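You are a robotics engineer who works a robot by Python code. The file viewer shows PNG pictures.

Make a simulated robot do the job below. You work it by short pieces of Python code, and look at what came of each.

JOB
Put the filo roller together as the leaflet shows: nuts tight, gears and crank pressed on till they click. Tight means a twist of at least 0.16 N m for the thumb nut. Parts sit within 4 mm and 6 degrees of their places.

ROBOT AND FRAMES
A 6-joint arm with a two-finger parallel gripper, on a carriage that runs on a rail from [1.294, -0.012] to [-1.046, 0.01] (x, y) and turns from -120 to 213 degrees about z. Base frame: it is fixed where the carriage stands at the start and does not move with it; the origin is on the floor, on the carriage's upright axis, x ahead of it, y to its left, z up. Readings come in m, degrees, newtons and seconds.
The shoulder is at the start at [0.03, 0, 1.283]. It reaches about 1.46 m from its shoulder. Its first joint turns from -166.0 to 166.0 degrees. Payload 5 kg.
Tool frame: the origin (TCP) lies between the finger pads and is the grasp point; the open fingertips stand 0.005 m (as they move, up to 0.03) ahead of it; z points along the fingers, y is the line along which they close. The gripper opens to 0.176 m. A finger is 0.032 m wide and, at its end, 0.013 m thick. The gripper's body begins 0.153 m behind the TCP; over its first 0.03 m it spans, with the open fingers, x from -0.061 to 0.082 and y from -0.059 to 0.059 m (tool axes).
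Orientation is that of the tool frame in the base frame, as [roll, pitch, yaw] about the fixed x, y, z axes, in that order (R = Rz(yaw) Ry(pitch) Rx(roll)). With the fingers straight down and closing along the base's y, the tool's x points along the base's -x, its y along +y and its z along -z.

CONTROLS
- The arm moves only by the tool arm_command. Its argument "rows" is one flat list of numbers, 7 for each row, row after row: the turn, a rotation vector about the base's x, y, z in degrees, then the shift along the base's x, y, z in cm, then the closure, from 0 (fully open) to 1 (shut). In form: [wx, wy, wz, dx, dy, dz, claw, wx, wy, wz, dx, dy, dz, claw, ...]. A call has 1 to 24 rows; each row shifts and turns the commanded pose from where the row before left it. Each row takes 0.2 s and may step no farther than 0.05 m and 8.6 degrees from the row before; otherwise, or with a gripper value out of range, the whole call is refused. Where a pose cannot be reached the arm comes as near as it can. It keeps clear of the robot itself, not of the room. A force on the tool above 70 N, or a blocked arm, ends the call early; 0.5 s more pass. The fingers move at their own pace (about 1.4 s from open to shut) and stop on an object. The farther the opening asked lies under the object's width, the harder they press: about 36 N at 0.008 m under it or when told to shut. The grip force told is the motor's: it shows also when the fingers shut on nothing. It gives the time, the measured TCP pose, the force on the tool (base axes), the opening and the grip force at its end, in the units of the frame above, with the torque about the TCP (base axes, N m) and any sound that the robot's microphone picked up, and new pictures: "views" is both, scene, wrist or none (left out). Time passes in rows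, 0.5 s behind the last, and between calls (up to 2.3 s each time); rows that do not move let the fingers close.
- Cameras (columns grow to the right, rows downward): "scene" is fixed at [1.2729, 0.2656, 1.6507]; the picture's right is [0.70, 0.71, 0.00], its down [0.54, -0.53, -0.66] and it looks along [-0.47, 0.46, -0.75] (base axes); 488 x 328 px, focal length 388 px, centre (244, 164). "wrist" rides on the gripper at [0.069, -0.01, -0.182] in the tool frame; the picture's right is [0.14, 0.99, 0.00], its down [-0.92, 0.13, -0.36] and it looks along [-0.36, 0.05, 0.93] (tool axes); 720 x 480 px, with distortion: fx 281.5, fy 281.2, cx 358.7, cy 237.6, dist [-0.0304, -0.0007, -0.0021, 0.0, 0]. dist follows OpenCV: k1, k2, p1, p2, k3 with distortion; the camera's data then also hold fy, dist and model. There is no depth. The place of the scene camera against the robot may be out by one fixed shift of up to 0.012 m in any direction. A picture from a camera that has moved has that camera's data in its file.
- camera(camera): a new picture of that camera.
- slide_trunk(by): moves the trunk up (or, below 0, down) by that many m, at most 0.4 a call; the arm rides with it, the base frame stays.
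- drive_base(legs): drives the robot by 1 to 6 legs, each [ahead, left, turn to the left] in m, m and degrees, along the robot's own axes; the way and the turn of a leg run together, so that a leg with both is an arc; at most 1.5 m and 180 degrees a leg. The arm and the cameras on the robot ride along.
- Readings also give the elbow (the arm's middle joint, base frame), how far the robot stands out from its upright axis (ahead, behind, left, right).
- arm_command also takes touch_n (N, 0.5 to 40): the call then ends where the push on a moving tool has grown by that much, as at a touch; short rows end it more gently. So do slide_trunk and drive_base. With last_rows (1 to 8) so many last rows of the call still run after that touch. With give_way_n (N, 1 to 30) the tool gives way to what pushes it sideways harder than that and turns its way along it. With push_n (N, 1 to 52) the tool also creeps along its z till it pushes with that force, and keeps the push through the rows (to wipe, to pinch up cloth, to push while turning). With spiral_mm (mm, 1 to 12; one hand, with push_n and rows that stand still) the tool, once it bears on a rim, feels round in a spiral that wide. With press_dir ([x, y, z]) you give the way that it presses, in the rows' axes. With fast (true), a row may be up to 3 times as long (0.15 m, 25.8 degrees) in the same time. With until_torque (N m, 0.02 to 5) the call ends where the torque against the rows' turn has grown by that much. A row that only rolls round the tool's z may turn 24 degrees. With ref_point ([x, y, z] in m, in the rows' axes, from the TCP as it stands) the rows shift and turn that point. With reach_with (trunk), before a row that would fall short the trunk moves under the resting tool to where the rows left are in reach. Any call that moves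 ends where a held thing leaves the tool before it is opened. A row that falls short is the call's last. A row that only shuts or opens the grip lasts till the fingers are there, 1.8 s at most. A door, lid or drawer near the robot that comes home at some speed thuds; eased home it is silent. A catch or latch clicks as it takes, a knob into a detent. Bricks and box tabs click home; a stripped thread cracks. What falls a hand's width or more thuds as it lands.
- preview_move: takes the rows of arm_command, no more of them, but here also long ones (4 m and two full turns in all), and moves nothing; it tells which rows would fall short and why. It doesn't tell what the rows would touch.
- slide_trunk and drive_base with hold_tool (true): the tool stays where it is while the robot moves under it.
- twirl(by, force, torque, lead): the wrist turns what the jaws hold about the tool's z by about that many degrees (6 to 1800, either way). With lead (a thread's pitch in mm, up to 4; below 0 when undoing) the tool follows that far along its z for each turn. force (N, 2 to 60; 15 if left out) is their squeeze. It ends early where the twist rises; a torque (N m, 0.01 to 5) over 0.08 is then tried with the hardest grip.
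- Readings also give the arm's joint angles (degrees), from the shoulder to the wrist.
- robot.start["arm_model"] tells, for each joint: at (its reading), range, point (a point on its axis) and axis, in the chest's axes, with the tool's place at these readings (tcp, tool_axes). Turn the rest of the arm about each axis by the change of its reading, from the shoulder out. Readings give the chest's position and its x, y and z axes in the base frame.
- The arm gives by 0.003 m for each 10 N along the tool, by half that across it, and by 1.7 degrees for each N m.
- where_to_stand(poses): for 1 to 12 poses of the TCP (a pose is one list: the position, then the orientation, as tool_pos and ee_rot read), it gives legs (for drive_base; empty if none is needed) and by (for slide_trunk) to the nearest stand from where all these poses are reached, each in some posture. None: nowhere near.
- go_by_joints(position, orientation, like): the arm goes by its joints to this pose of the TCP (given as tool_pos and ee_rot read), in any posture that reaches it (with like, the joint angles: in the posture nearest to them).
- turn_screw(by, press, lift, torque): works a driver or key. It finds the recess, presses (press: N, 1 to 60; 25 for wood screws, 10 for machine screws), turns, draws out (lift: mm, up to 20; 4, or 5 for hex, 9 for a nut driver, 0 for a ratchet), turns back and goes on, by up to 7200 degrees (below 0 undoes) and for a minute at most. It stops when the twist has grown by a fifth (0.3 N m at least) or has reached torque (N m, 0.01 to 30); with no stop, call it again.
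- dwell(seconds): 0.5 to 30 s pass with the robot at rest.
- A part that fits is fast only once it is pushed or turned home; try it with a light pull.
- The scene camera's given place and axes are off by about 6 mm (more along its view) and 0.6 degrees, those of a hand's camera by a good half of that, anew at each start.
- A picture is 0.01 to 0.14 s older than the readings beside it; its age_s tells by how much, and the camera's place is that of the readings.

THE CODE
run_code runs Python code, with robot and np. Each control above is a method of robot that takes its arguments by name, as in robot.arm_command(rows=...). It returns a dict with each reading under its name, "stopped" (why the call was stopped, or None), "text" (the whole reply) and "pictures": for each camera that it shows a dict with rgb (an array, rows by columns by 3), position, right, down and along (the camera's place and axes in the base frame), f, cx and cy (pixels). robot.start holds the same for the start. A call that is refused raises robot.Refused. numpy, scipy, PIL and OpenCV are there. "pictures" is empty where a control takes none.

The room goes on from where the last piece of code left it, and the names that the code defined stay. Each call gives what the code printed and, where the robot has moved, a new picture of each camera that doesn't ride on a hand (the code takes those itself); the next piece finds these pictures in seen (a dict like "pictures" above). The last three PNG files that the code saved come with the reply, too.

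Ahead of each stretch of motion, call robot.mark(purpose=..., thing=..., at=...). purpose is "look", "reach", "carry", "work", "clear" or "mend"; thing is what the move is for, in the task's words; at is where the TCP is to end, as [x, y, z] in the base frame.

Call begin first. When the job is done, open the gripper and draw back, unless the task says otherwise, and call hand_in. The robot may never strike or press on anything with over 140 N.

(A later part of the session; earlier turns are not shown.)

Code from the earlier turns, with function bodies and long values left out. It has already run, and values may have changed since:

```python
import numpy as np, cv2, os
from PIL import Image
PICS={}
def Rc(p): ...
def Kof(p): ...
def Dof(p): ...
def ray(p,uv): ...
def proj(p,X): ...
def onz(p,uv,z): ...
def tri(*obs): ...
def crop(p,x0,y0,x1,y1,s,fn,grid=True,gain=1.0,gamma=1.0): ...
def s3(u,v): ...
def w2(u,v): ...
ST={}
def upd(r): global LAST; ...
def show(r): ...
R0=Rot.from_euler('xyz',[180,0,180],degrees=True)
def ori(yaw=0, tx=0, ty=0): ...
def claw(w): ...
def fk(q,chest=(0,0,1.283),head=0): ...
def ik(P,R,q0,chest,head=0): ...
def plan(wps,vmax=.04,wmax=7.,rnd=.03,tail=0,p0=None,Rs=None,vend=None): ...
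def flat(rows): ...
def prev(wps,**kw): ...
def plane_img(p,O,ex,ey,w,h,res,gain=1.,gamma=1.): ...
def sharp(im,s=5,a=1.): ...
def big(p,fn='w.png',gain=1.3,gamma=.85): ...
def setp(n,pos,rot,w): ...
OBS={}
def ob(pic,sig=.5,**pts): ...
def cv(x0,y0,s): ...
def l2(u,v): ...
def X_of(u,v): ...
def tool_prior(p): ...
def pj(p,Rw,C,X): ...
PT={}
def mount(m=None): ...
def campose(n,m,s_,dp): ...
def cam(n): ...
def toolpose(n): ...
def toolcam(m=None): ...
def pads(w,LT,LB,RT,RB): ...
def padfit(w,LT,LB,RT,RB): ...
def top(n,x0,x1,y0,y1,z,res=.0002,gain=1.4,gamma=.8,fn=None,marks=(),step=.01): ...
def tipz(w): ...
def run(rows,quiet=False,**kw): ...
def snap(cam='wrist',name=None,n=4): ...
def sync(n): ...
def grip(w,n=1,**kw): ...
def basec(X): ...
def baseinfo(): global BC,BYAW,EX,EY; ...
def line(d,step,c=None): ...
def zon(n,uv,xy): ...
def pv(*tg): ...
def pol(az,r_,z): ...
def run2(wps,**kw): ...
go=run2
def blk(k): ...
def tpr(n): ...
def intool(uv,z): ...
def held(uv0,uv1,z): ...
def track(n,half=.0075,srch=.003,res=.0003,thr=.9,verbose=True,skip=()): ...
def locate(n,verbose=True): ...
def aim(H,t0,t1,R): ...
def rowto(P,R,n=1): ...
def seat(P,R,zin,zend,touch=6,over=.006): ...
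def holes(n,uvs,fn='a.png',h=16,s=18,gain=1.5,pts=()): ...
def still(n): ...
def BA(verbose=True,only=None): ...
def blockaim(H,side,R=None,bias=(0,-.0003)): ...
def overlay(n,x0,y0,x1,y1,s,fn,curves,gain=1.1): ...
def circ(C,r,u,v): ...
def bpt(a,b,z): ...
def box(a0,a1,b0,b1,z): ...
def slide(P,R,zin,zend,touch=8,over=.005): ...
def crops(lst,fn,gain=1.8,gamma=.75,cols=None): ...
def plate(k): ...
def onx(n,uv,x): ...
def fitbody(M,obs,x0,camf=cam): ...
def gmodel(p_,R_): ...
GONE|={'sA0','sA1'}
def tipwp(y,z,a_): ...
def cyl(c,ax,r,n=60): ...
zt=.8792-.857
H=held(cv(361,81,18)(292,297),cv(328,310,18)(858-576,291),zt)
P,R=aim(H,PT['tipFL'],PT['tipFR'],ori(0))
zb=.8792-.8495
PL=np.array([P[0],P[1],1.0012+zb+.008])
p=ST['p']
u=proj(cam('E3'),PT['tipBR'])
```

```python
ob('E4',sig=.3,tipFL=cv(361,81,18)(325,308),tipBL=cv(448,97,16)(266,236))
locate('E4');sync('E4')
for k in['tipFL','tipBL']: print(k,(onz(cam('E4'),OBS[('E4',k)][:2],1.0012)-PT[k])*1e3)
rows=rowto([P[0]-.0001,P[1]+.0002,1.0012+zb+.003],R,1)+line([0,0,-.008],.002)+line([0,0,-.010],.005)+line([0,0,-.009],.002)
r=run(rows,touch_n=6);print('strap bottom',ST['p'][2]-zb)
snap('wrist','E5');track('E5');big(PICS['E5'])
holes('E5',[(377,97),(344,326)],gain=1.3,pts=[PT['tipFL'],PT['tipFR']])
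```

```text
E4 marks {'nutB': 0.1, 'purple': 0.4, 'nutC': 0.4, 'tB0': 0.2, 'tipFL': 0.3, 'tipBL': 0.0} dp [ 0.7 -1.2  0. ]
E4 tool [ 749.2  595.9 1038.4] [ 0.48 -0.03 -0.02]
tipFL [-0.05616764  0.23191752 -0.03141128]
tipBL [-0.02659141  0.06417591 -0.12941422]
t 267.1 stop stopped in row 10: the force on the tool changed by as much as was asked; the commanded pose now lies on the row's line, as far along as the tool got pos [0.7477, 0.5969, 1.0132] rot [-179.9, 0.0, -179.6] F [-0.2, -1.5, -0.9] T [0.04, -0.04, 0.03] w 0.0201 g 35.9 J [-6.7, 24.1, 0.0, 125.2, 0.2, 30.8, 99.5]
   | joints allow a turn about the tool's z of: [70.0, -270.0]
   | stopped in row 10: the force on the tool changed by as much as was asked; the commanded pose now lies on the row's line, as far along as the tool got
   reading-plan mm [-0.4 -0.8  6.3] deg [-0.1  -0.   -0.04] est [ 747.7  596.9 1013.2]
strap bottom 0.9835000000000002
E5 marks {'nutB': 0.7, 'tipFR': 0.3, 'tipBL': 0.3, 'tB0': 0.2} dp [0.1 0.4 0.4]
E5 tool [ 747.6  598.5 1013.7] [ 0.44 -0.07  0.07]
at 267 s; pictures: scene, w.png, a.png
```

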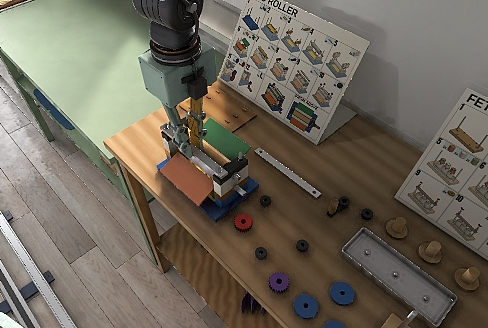

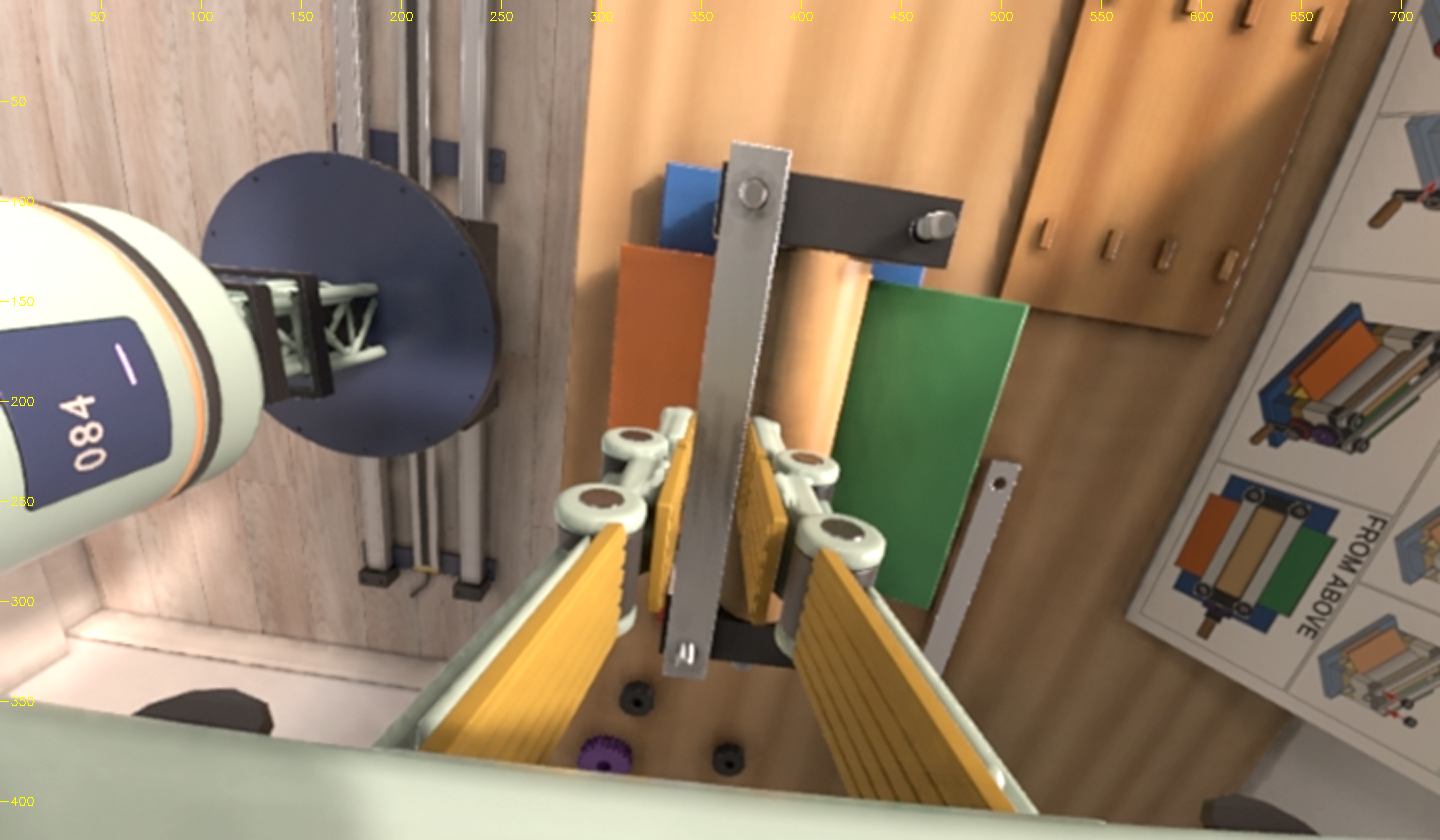

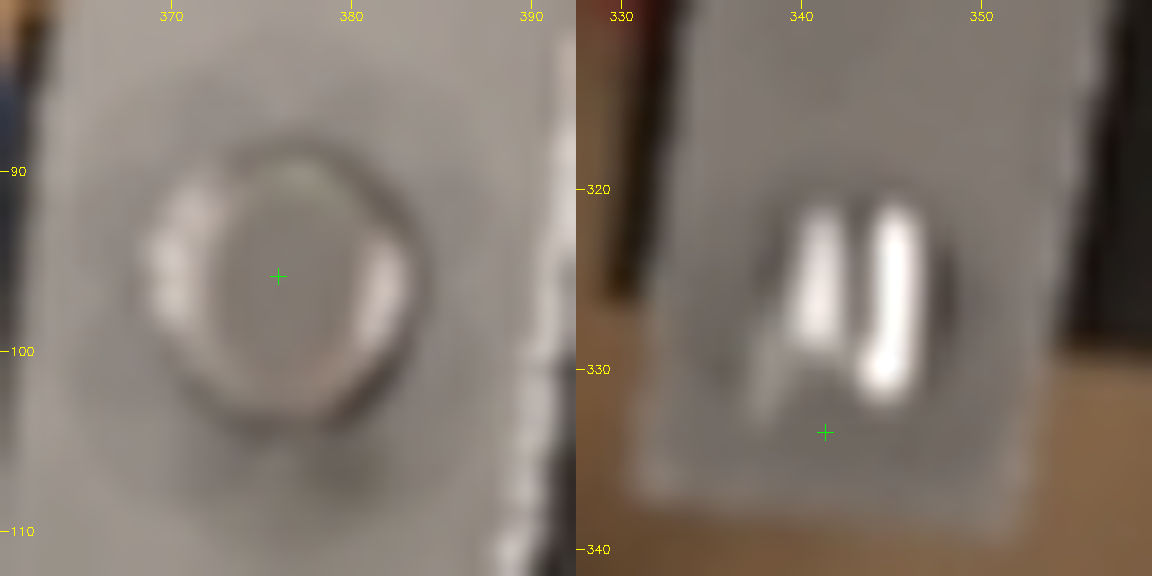

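```python
sync('E5')
rows=line([.0005,-.0006,-.0005],.002)+line([0,0,-.007],.0014)
r=run(rows,touch_n=7);print('strap bottom',ST['p'][2]-zb)
snap('wrist','E6');track('E6');print(toolpose('E6')[0][2]-zb)
holes('E6',[(377,97),(344,326)],gain=1.3,pts=[PT['tipFL'],PT['tipFR']])
```

```text
t 268.7 stop stopped in row 6: the force on the tool changed by as much as was asked; the commanded pose now lies on the row's line, as far along as the tool got pos [0.7487, 0.5984, 1.0127] rot [-179.8, 0.7, -179.5] F [-0.6, 0.4, -0.4] T [-0.01, 0.03, 0.03] w 0.0201 g 35.7 J [-7.0, 24.3, 0.0, 125.1, -1.1, 30.9, 100.9]
   | joints allow a turn about the tool's z of: [70.0, -270.0]
   | stopped in row 6: the force on the tool changed by as much as was asked; the commanded pose now lies on the row's line, as far along as the tool got
   reading-plan mm [0.6 0.5 6.5] deg [-0.13 -0.77  0.06] est [ 748.7  598.4 1012.7]
strap bottom 0.983
E6 marks {'nutB': 0.5, 'tipFR': 0.4, 'tipBL': 0.3} dp [ 0.   0.2 -0.1]
E6 tool [ 748.5  598.6 1012.3] [ 0.48 -0.16 -0.59]
0.98263258547209
at 269 s; pictures: scene, a.png
```

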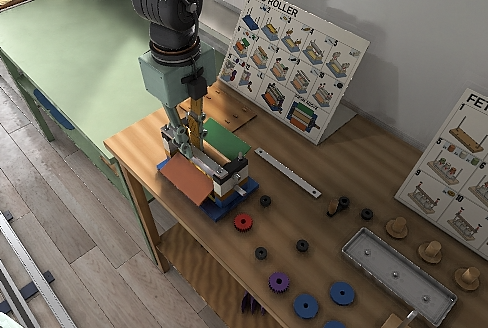

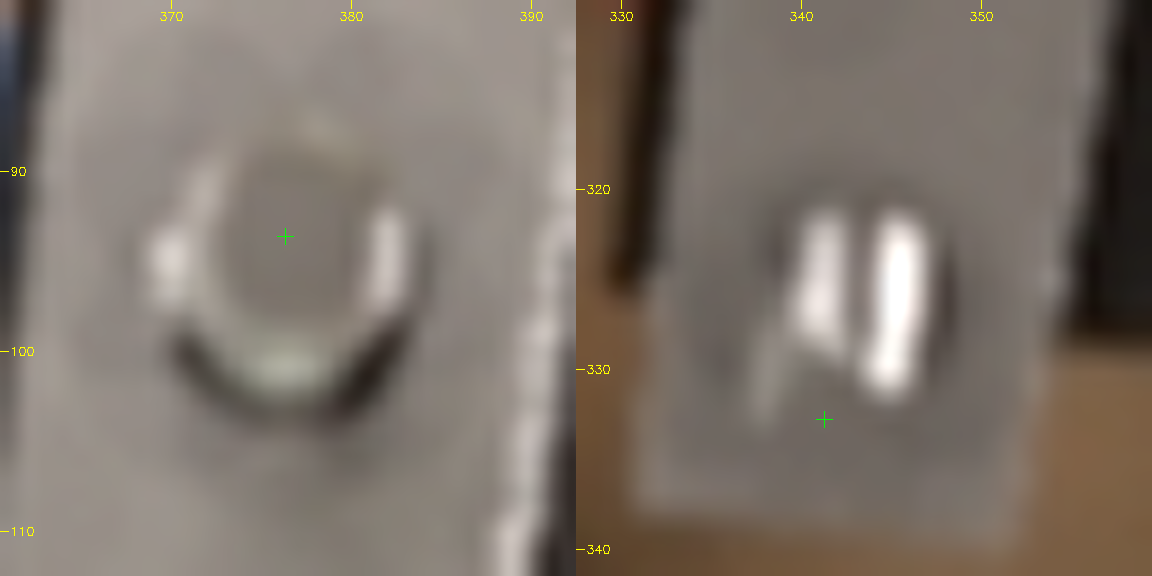

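```python
sync('E6')
robot.mark(purpose='work',thing='steel strap (first)',at=[P[0],P[1],.9787+zb])
r=run(still(3),push_n=10,spiral_mm=1.2);print('strap bottom',ST['p'][2]-zb)
snap('wrist','E7');track('E7');print(toolpose('E7')[0][2]-zb)
holes('E7',[(377,97),(344,326)],gain=1.3,pts=[PT['tipFL'],PT['tipFR']]);big(PICS['E7'])
```

```text
t 285.6 stop None pos [0.7476, 0.5982, 1.0089] rot [-179.9, -0.2, -179.5] F [0.7, -0.6, 9.5] T [-0.07, 0.43, -0.1] w 0.0201 g 35.3 J [-6.6, 24.6, 0.0, 125.4, 0.3, 30.2, 99.3]
   | mean force: [-1.43, -1.48, 6.99]
   | joints allow a turn about the tool's z of: [70.0, -270.0]
   | the tool went since the first touch: [-0.0003, -0.0003, -0.0034]
   reading-plan mm [-0.9 -0.4 -3.4] deg [0.06 0.79 0.02] est [ 747.6  598.2 1008.9]
strap bottom 0.9792
E7 marks {'nutB': 0.6, 'tipFR': 0.2, 'tB0': 0.1} dp [0.1 0.1 0.1]
E7 tool [ 747.8  598.1 1008.3] [ 0.61 -0.08  0.19]
0.9785855843727228
at 286 s; pictures: scene, a.png, w.png
```

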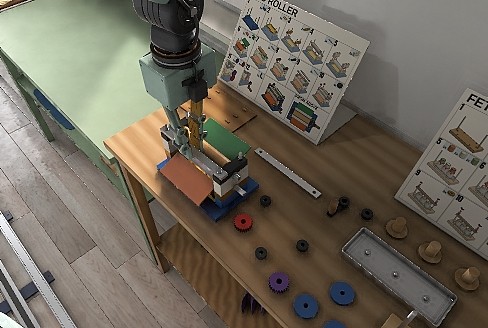

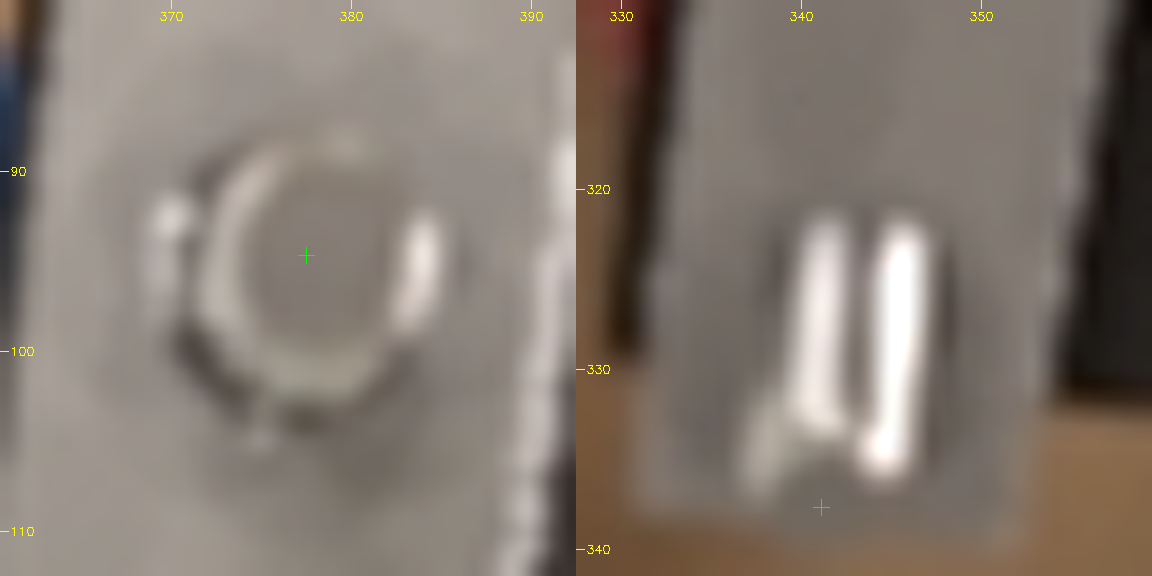

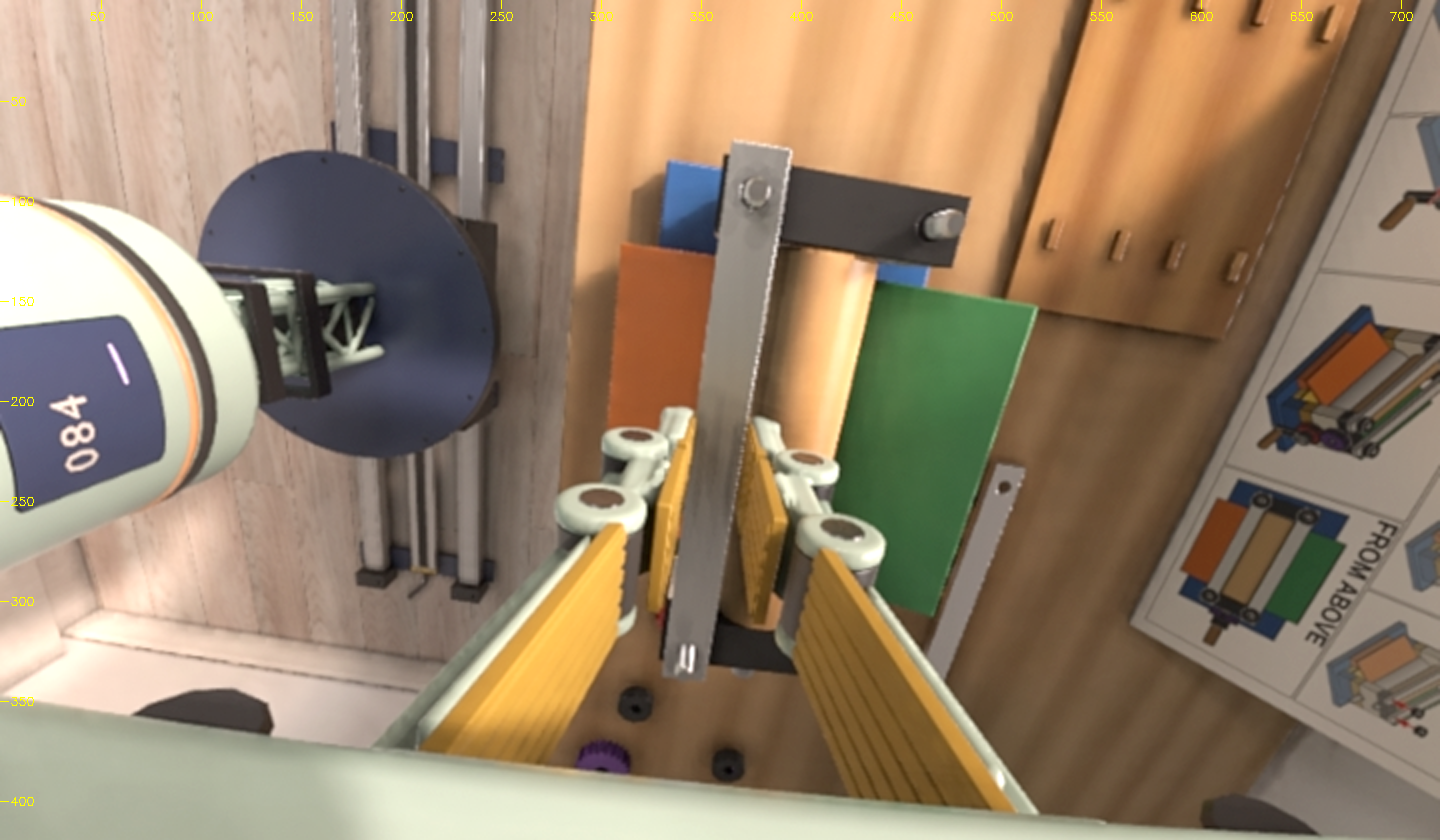

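```python
sync('E7')
robot.mark(purpose='clear',thing='steel strap (first)',at=[.75,.60,1.05])
r=run([[0,0,0,0,0,.22,ST['claw']],[0]*6+[claw(.027)]])
cS=(PT['tB0']+PT['tB1'])/2;d=PT['tB1']-PT['tB0'];yS=np.degrees(np.arctan2(d[1],d[0]));RS=ori(yS);print(cS,yS)
ST['p']=np.array(r['tool_pos'])
robot.mark(purpose='reach',thing='steel strap (second)',at=[cS[0],cS[1],.880])
p=ST['p']
r=go([([p[0],p[1],1.055],None,None),([cS[0]-.03,.76,1.05],None,claw(.032)),([cS[0],cS[1],.98],RS,claw(.032)),([cS[0],cS[1],.897],RS,claw(.032))],vmax=.035,rnd=.022,vend=.17)
snap('wrist','F1');track('F1');big(PICS['F1'])
```

```text
t 286.7 stop None pos [0.7477, 0.5986, 1.0088] rot [-179.9, -0.1, -179.8] F [-0.7, 0.3, 1.1] T [0.03, -0.03, -0.03] w 0.0272 g 0.0 J [-6.6, 24.6, 0.0, 125.3, 0.1, 30.2, 99.8]
   | joints allow a turn about the tool's z of: [70.0, -270.0]
   reading-plan mm [-0.1  0.5 -1.7] deg [-0.02 -0.09 -0.41] est [ 747.8  598.2 1010.1]
[0.87946259 0.79196574 0.8570618 ] -0.4607189242335754
t 290.1 stop None pos [0.8785, 0.7914, 0.8959] rot [-180.0, 0.2, 179.5] F [-0.2, 0.1, -0.2] T [0.01, -0.01, 0.01] w 0.031 g 0.2 J [5.5, 42.9, 0.0, 103.9, -0.4, 33.3, 88.9]
   | joints allow a turn about the tool's z of: [80.0, -260.0]
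   reading-plan mm [-1.  -0.6 -1.1] deg [-0.   -0.2  -0.04] est [879.2 791.8 896.7]
F1 marks {'baseBR': 0.8, 'crank': 2.4, 'nutA': 0.4, 'nutB': 0.6, 'red': 0.2, 'tB0': 0.8, 'tB1': 0.8} dp [-0.1 -0.1  0.4]
F1 tool [879.6 792.2 896.8] [-0.48 -0.05 -0.13]
at 290 s; pictures: scene, w.png
```

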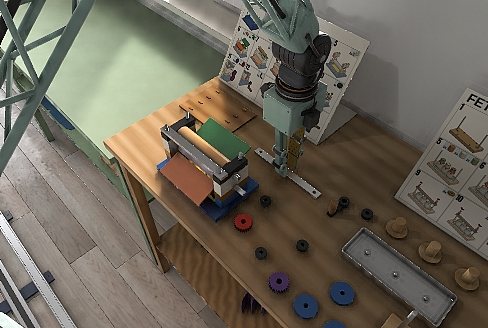

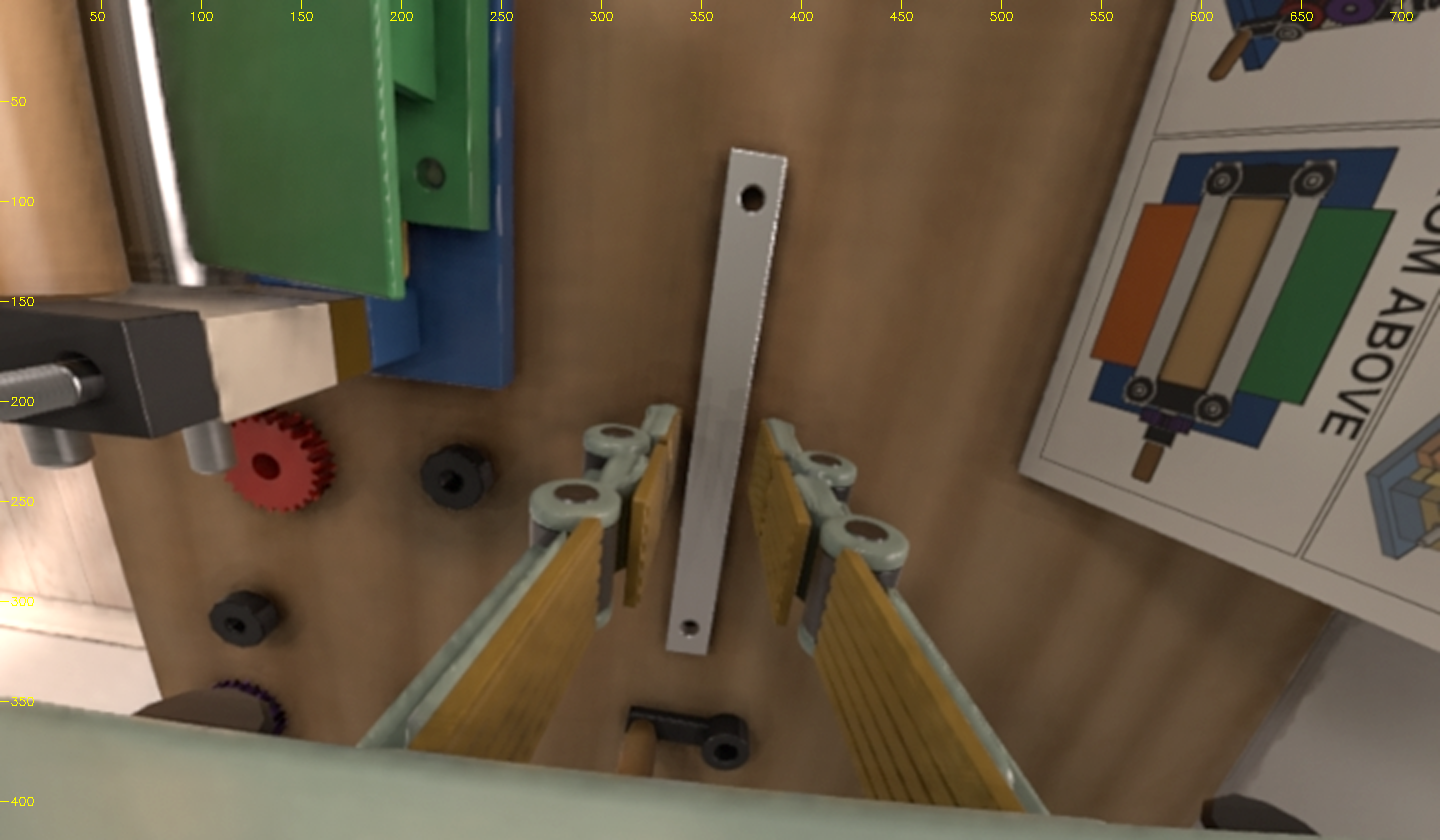

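```python
sync('F1')
rows=rowto([cS[0]+.0003,cS[1]+.0002,.885],RS,2)+line([0,0,-.0052],.002)
r=run(rows,touch_n=5,quiet=True);print(r['stopped'],r['contact_force'])
r=grip(.008)
GONE.update(['tB0','tB1','crank'])
snap('wrist','F2');track('F2');sync('F2')
holes('F2',[(377,97),(344,326)],gain=1.5,pts=[PT['tB0'],PT['tB1']])
```

```text
None [-0.1, -0.1, -0.5]
t 292.4 stop None pos [0.8799, 0.7916, 0.8786] rot [179.9, 0.2, 179.5] F [0.2, 0.4, 1.3] T [0.0, 0.05, 0.03] w 0.02 g 36.1 J [5.5, 44.1, 0.0, 104.1, -0.4, 31.8, 88.9]
   | mean force: [-0.28, -0.01, 0.01]
   | joints allow a turn about the tool's z of: [80.0, -260.0]
   reading-plan mm [ 0.1 -0.4 -0.9] deg [ 0.07 -0.15 -0.03] est [879.8 791.9 879.3]
F2 marks {'baseBR': 0.7, 'nutA': 0.6, 'nutB': 0.5, 'red': 0.2} dp [ 0.4 -0.2  0.2]
F2 tool [880.  792.6 879.3] [-0.54  0.06 -0.14]
at 292 s; pictures: scene, a.png
```

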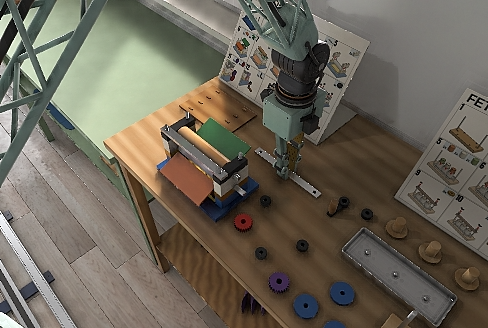

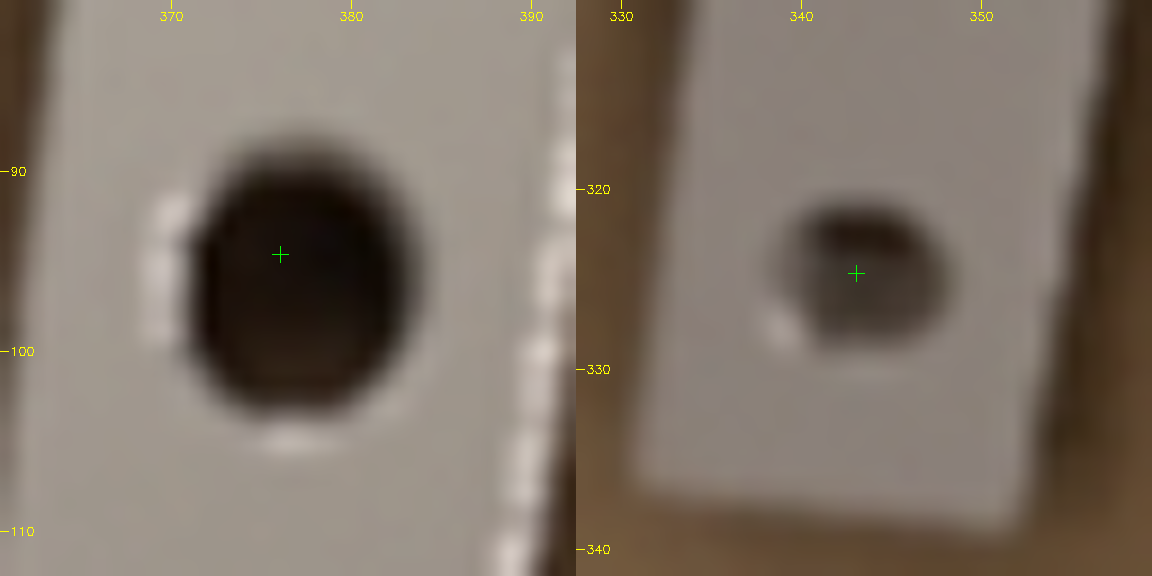

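```python
zt=.8793-.857
H=held(cv(361,81,18)(296,284),cv(328,310,18)(860-576,279),zt)
P,R=aim(H,PT['tipBL'],PT['tipBR'],ori(0));P[:2]+=[-.0001,.0003];print(P,(R*R0.inv()).as_euler('zxy',degrees=True))
zb=.8793-.8495
PL=np.array([P[0],P[1],1.0012+zb+.007])
robot.mark(purpose='carry',thing='steel strap (second)',at=[P[0],P[1],.9787+zb])
p=ST['p']
r=go([([p[0],p[1],.93],None,None),([p[0]-.03,p[1]-.015,1.065],None,None),([P[0],P[1],1.062],R,None),(PL,R,None)],vmax=.033,rnd=.03,vend=.15)
snap('wrist','F3');track('F3');big(PICS['F3'])
holes('F3',[(377,97),tuple(proj(cam('F3'),PT['tipFL']))],gain=1.3,pts=[PT['tipFL'],PT['tipBL']]);print(proj(cam('F3'),PT['tipFL']))
```

```text
held holes [94.8 -0.  22.3] [-94.7  -0.3  22.3] len 189.6 ang 0.08
[0.74814085 0.66156598 1.02354439] [0.50379981 0.         0.        ]
t 295.9 stop None pos [0.7465, 0.6603, 1.0366] rot [179.6, 0.0, -179.6] F [0.6, 0.5, -0.8] T [-0.02, -0.01, -0.03] w 0.02 g 35.5 J [-5.8, 25.9, 0.0, 116.8, 0.0, 37.0, 98.9]
   | joints allow a turn about the tool's z of: [70.0, -270.0]
   reading-plan mm [-1.6 -1.3 -1.4] deg [ 0.4  0.  -0.1] est [ 747.7  661.2 1037.6]
F3 marks {'baseBL': 0.7, 'nutC': 0.7} dp [-0.2  0.   0.2]
F3 tool [ 747.3  661.2 1038.1] [0.4  0.21 0.05]
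[286.83563667  86.22013114]
at 296 s; pictures: scene, w.png, a.png
```

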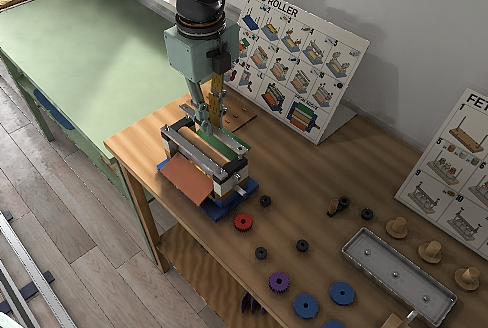

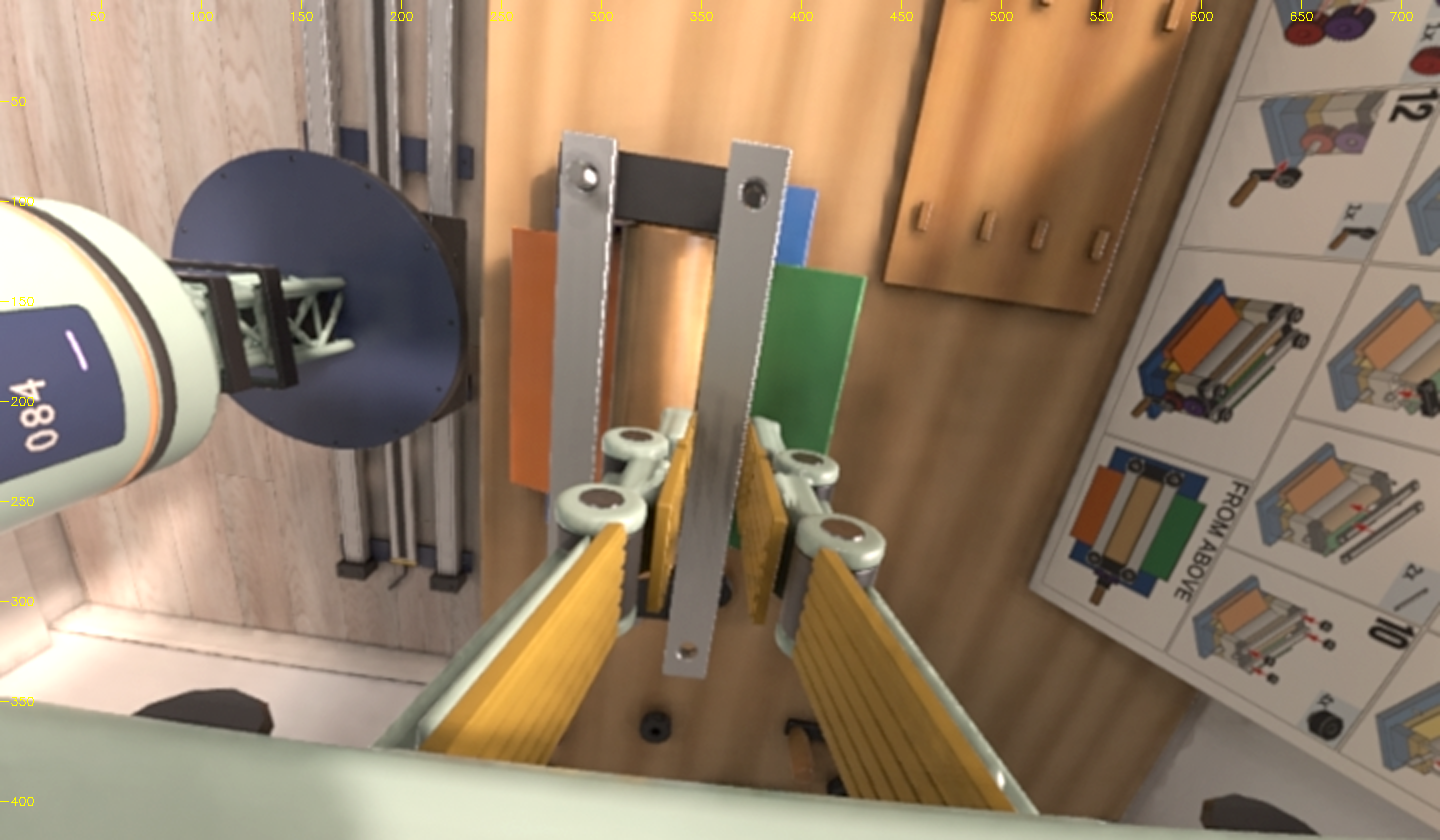

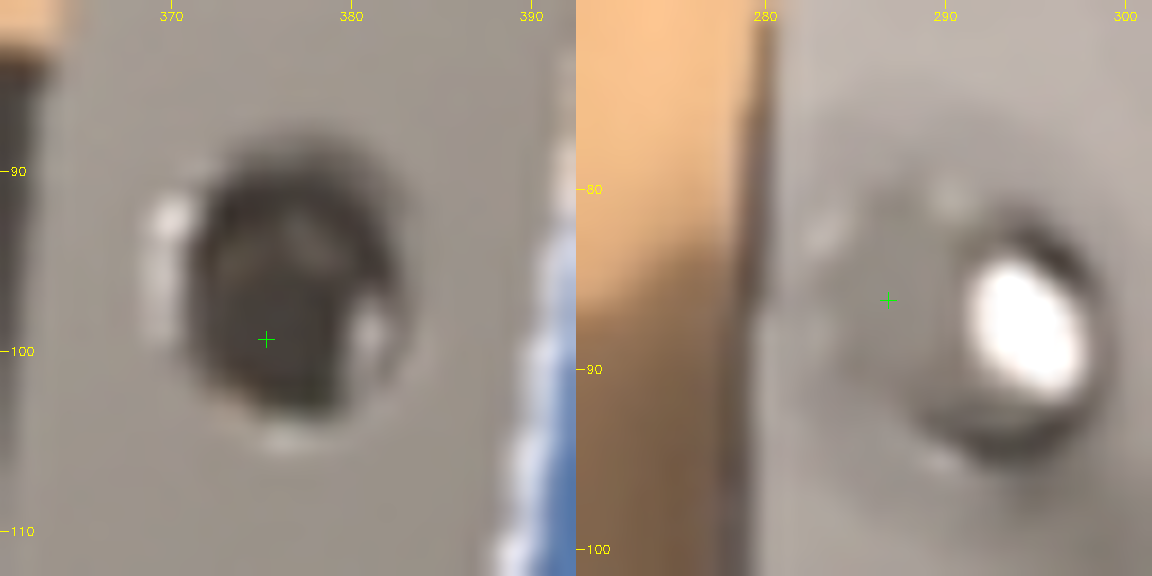

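```python
sync('F3')
rows=rowto([P[0]+.0001,P[1]-.0002,1.0012+zb+.003],R,1)+line([0,0,-.008],.002)+line([0,0,-.010],.005)+line([0,0,-.0105],.0018)
r=run(rows,touch_n=8);print('strap bottom',ST['p'][2]-zb)
snap('wrist','F4');track('F4');print(toolpose('F4')[0][2]-zb)
holes('F4',[(377,97),(344,326)],gain=1.3,pts=[PT['tipBL'],PT['tipBR']])
```

```text
t 298.7 stop stopped in row 12: the force on the tool changed by as much as was asked; the commanded pose now lies on the row's line, as far along as the tool got pos [0.7491, 0.661, 1.0136] rot [-179.9, 0.1, -179.5] F [-1.7, 0.6, -1.2] T [0.0, -0.07, 0.0] w 0.02 g 36.0 J [-5.7, 27.8, 0.0, 117.5, -0.1, 34.8, 98.8]
   | joints allow a turn about the tool's z of: [70.0, -270.0]
   | stopped in row 12: the force on the tool changed by as much as was asked; the commanded pose now lies on the row's line, as far along as the tool got
   reading-plan mm [ 0.9 -0.4  8.1] deg [-0.1 -0.1 -0. ] est [ 749.1  661.  1013.6]
strap bottom 0.9838000000000001
F4 marks {'baseBL': 1.2, 'tipBR': 0.7} dp [-0.2  0.   0.4]
F4 tool [ 748.6  661.2 1013.2] [ 0.46 -0.1  -0.03]
0.9834495767130979
at 299 s; pictures: scene, a.png
```

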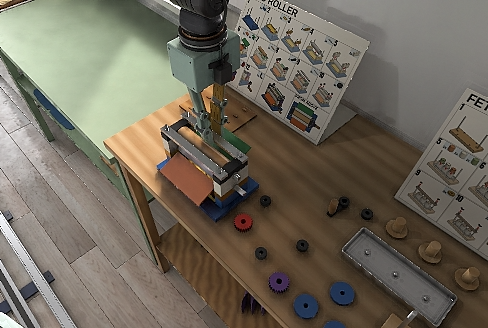

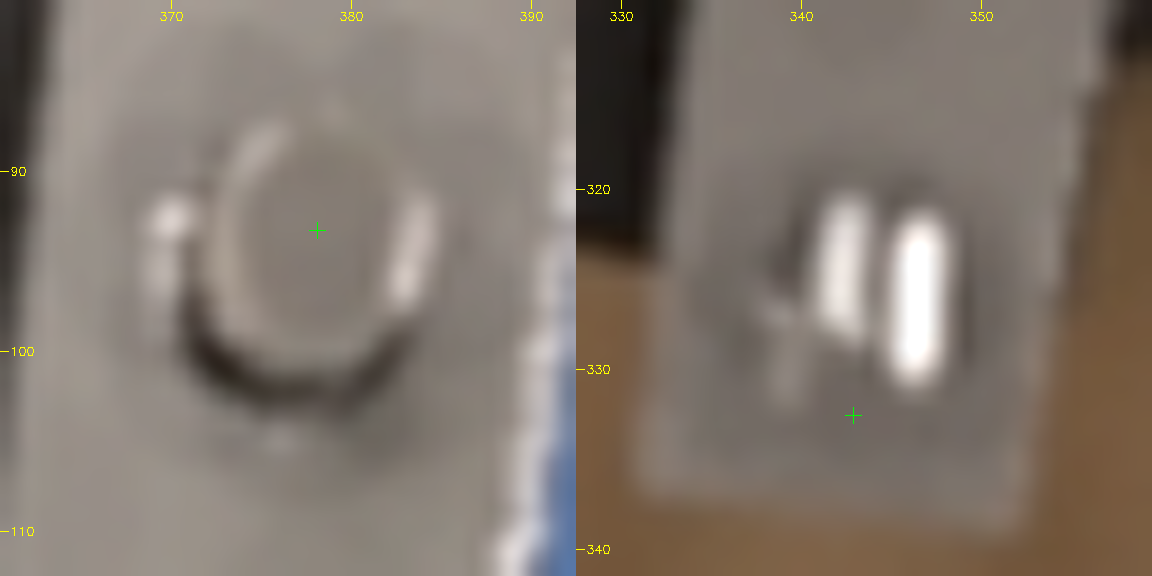

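```python
sync('F4')
robot.mark(purpose='work',thing='steel strap (second)',at=[P[0],P[1],.9787+zb])
rows=line([-.0008,.0005,0],.002)+line([0,0,-.007],.0014)
r=run(rows,touch_n=8);print('strap bottom',ST['p'][2]-zb)
if ST['p'][2]-zb>.9812:
    r=run(still(3),push_n=10,spiral_mm=1.2);print('strap bottom',ST['p'][2]-zb)
snap('wrist','F5');track('F5');print(toolpose('F5')[0][2]-zb)
holes('F5',[(377,97),(344,326)],gain=1.3,pts=[PT['tipBL'],PT['tipBR']]);big(PICS['F5'])
```

```text
t 300.6 stop stopped in row 6: the force on the tool changed by as much as was asked; the commanded pose now lies on the row's line, as far along as the tool got pos [0.7496, 0.6633, 1.0102] rot [180.0, -0.3, -179.6] F [-0.5, 0.0, -0.9] T [0.07, -0.08, 0.0] w 0.02 g 35.6 J [-5.5, 28.1, 0.0, 117.6, 0.4, 34.3, 98.2]
   | joints allow a turn about the tool's z of: [70.0, -270.0]
   | stopped in row 6: the force on the tool changed by as much as was asked; the commanded pose now lies on the row's line, as far along as the tool got
   reading-plan mm [1.8 1.6 4. ] deg [ 0.09  0.33 -0.06] est [ 749.6  663.3 1010.2]
strap bottom 0.9804
F5 marks {'baseBL': 1.0, 'tipBR': 0.4} dp [-0.4 -0.2  0.1]
F5 tool [ 748.6  662.2 1009.7] [ 0.44 -0.06  0.36]
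0.9799047580231875
at 301 s; pictures: scene, a.png, w.png
```

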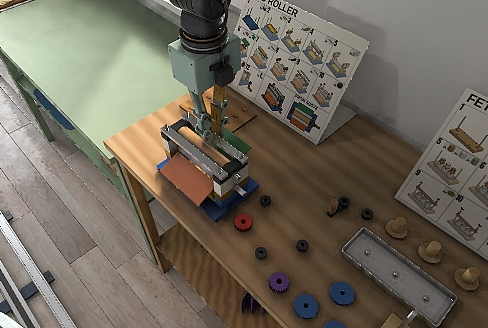

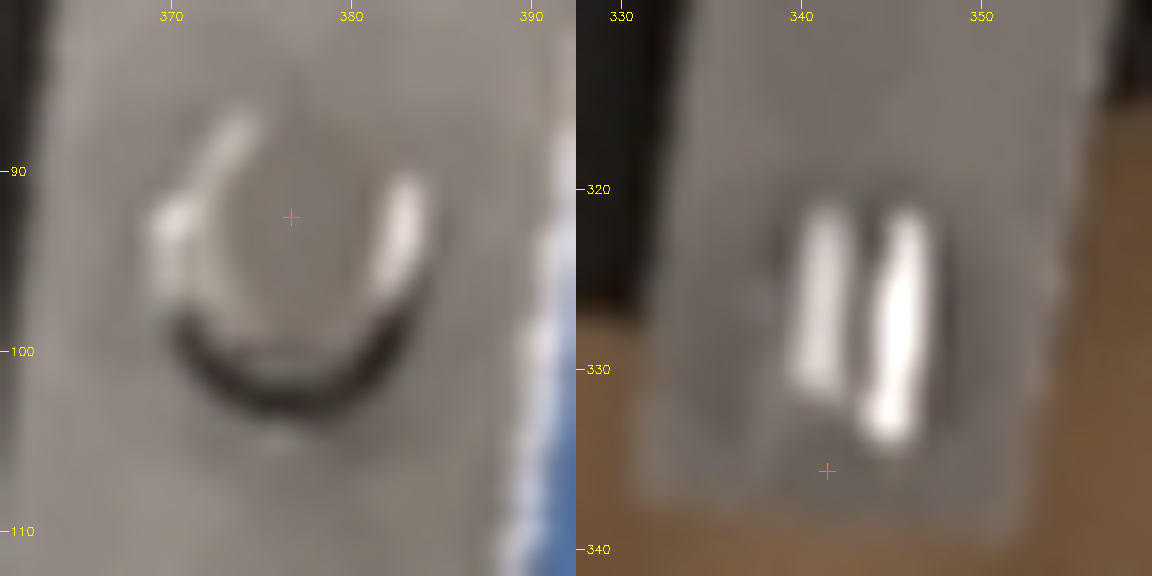

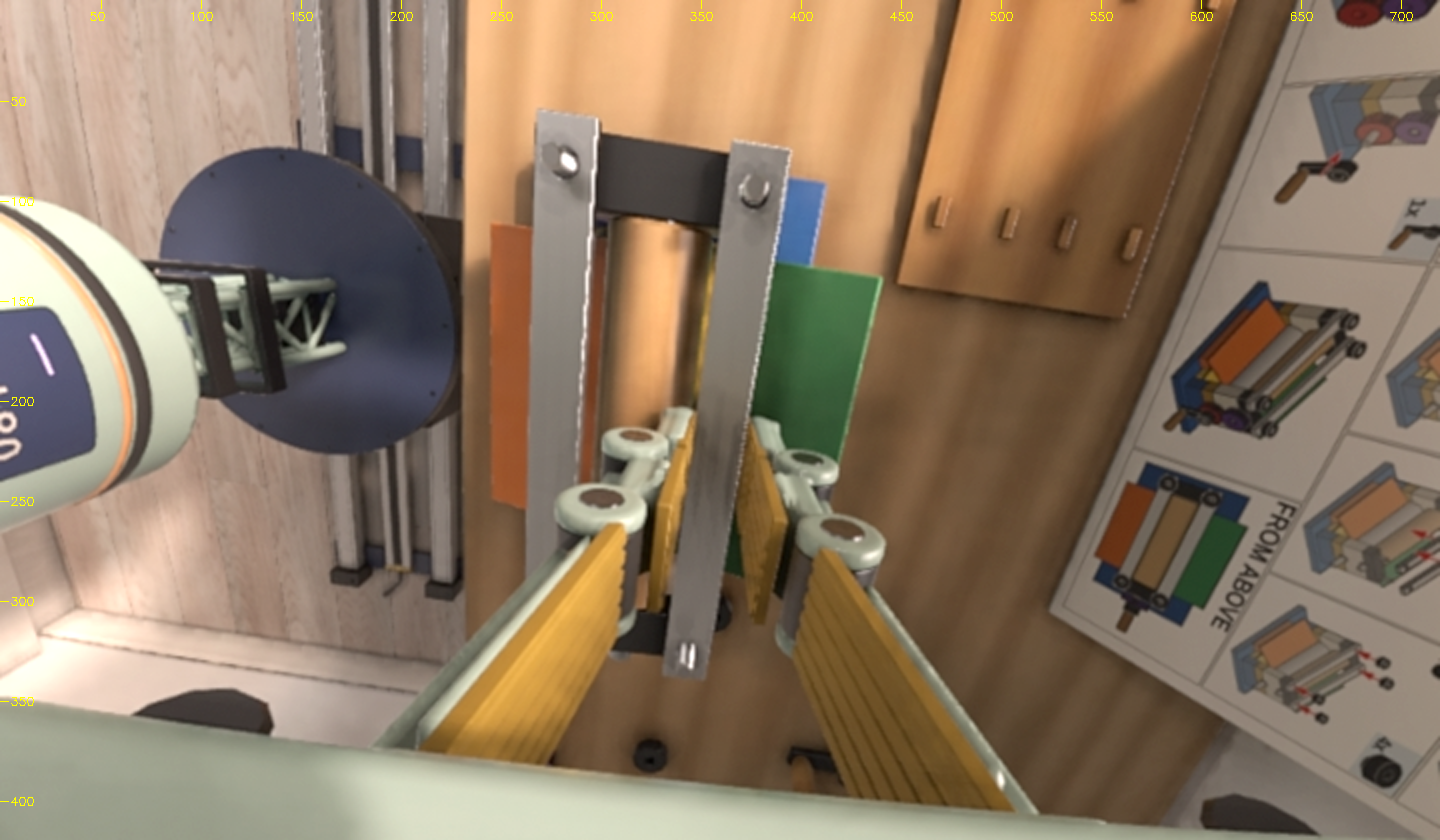

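```python
sync('F5')
crops([('F2',195,220,255,280,8),('E3',135,310,190,360,8),('F1',95,285,150,332,8)],'a.png',gain=3.5,gamma=.75)
crops([('F5',600,290,720,410,6),('F3',580,275,700,385,6)],'b.png',gain=1.3,gamma=.9)
crops([('F2',490,60,720,290,5)],'c.png',gain=1.8,gamma=.9)
```

```text
at 301 s; pictures: a.png, b.png, c.png
```

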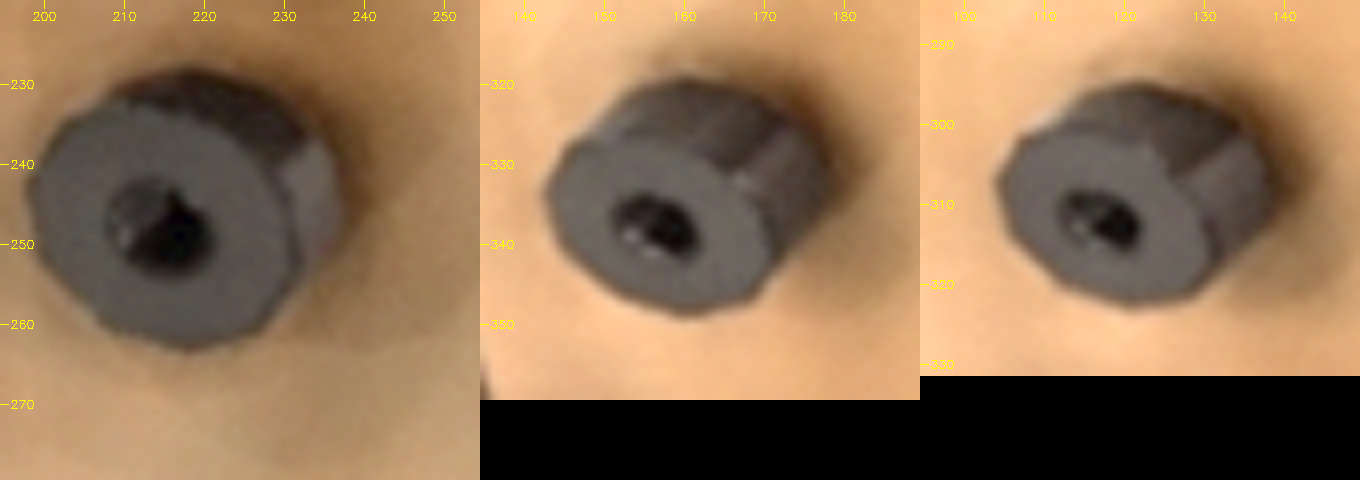

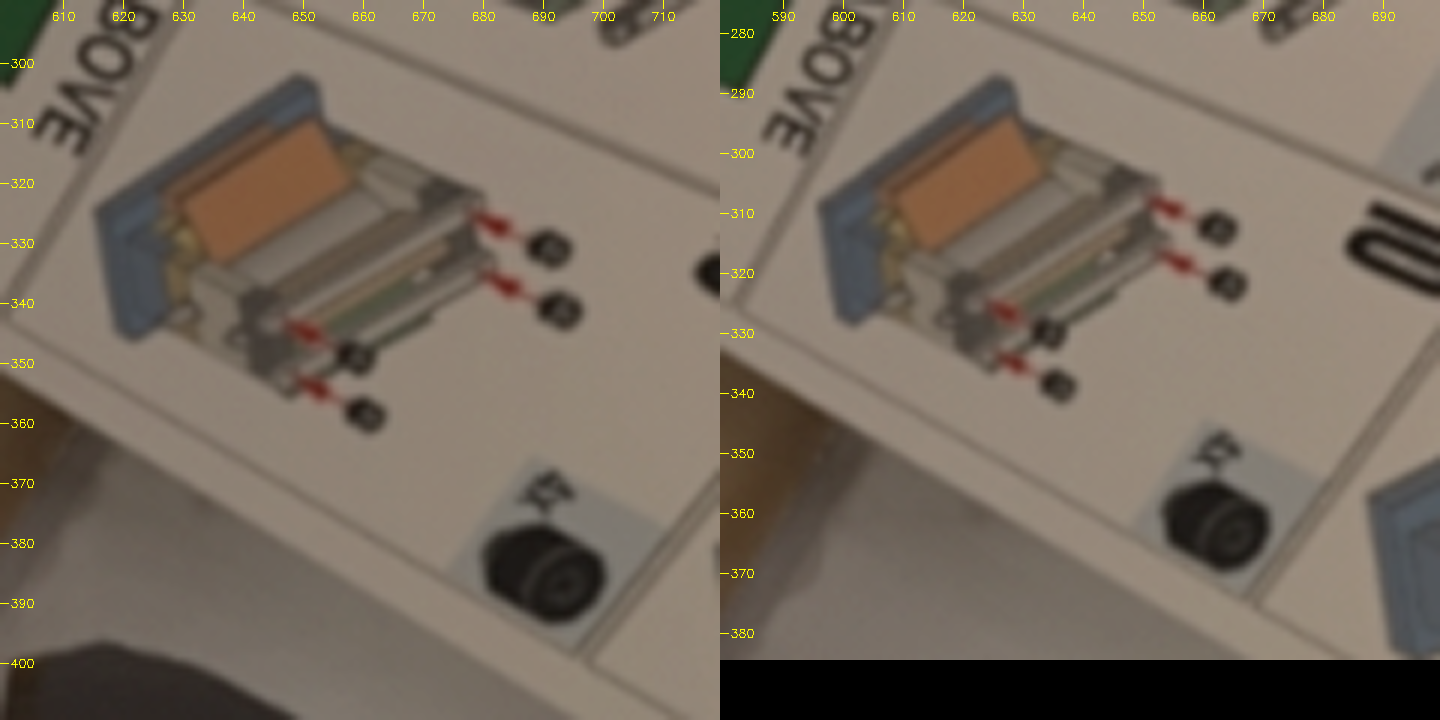

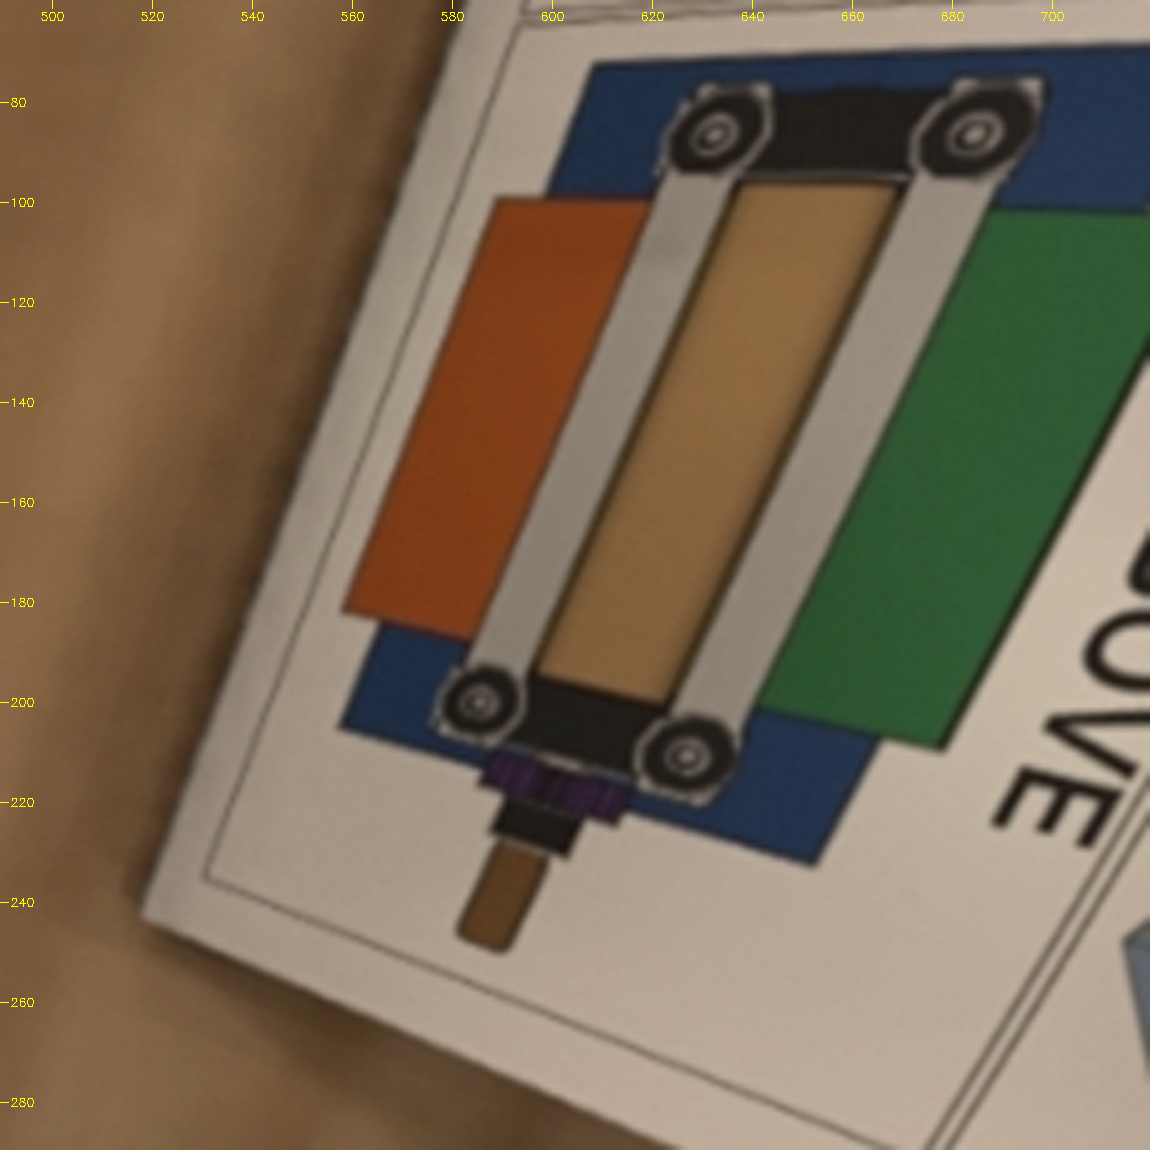

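```python
c=cam('E3');X=PT['tipBR']
# side view of the stud rectified on a vertical plane facing the camera
v=c['position']-X;v[2]=0;v/=np.linalg.norm(v);u=np.cross([0,0,1.],v)
O=X+v*.0035-u*.008+np.array([0,0,.004])
im=plane_img(c,O,u,[0,0,-1],.016,.030,.00005,1.3,.9)
g=im.astype(float).mean(2)[:,110:210].mean(1)
from scipy.ndimage import gaussian_filter1d
s=(g-gaussian_filter1d(g,25))[130:430];F=np.abs(np.fft.rfft(s*np.hanning(len(s)),8192));fr=np.fft.rfftfreq(8192,.05)
k=np.argsort(-F*(fr>.25))[:1];print('period mm',1/fr[k])
Image.fromarray(im).save('a.png')
ims=[]
for k,n in[('nutA','F2'),('nutB','D5'),('nutC','D5'),('nutD','D3')]:
    X=PT[k];ims.append(top(n,X[0]-.02,X[0]+.02,X[1]-.02,X[1]+.02,X[2],res=.000125,gain=4,gamma=.8,marks=[X])[:320,:320])
Image.fromarray(np.hstack(ims)).save('b.png')
crop(PICS['E3'],20,190,150,280,10,'c.png',True,1.2,.9)
```

```text
period mm [2.71258278]
at 301 s; pictures: a.png, b.png, c.png
```

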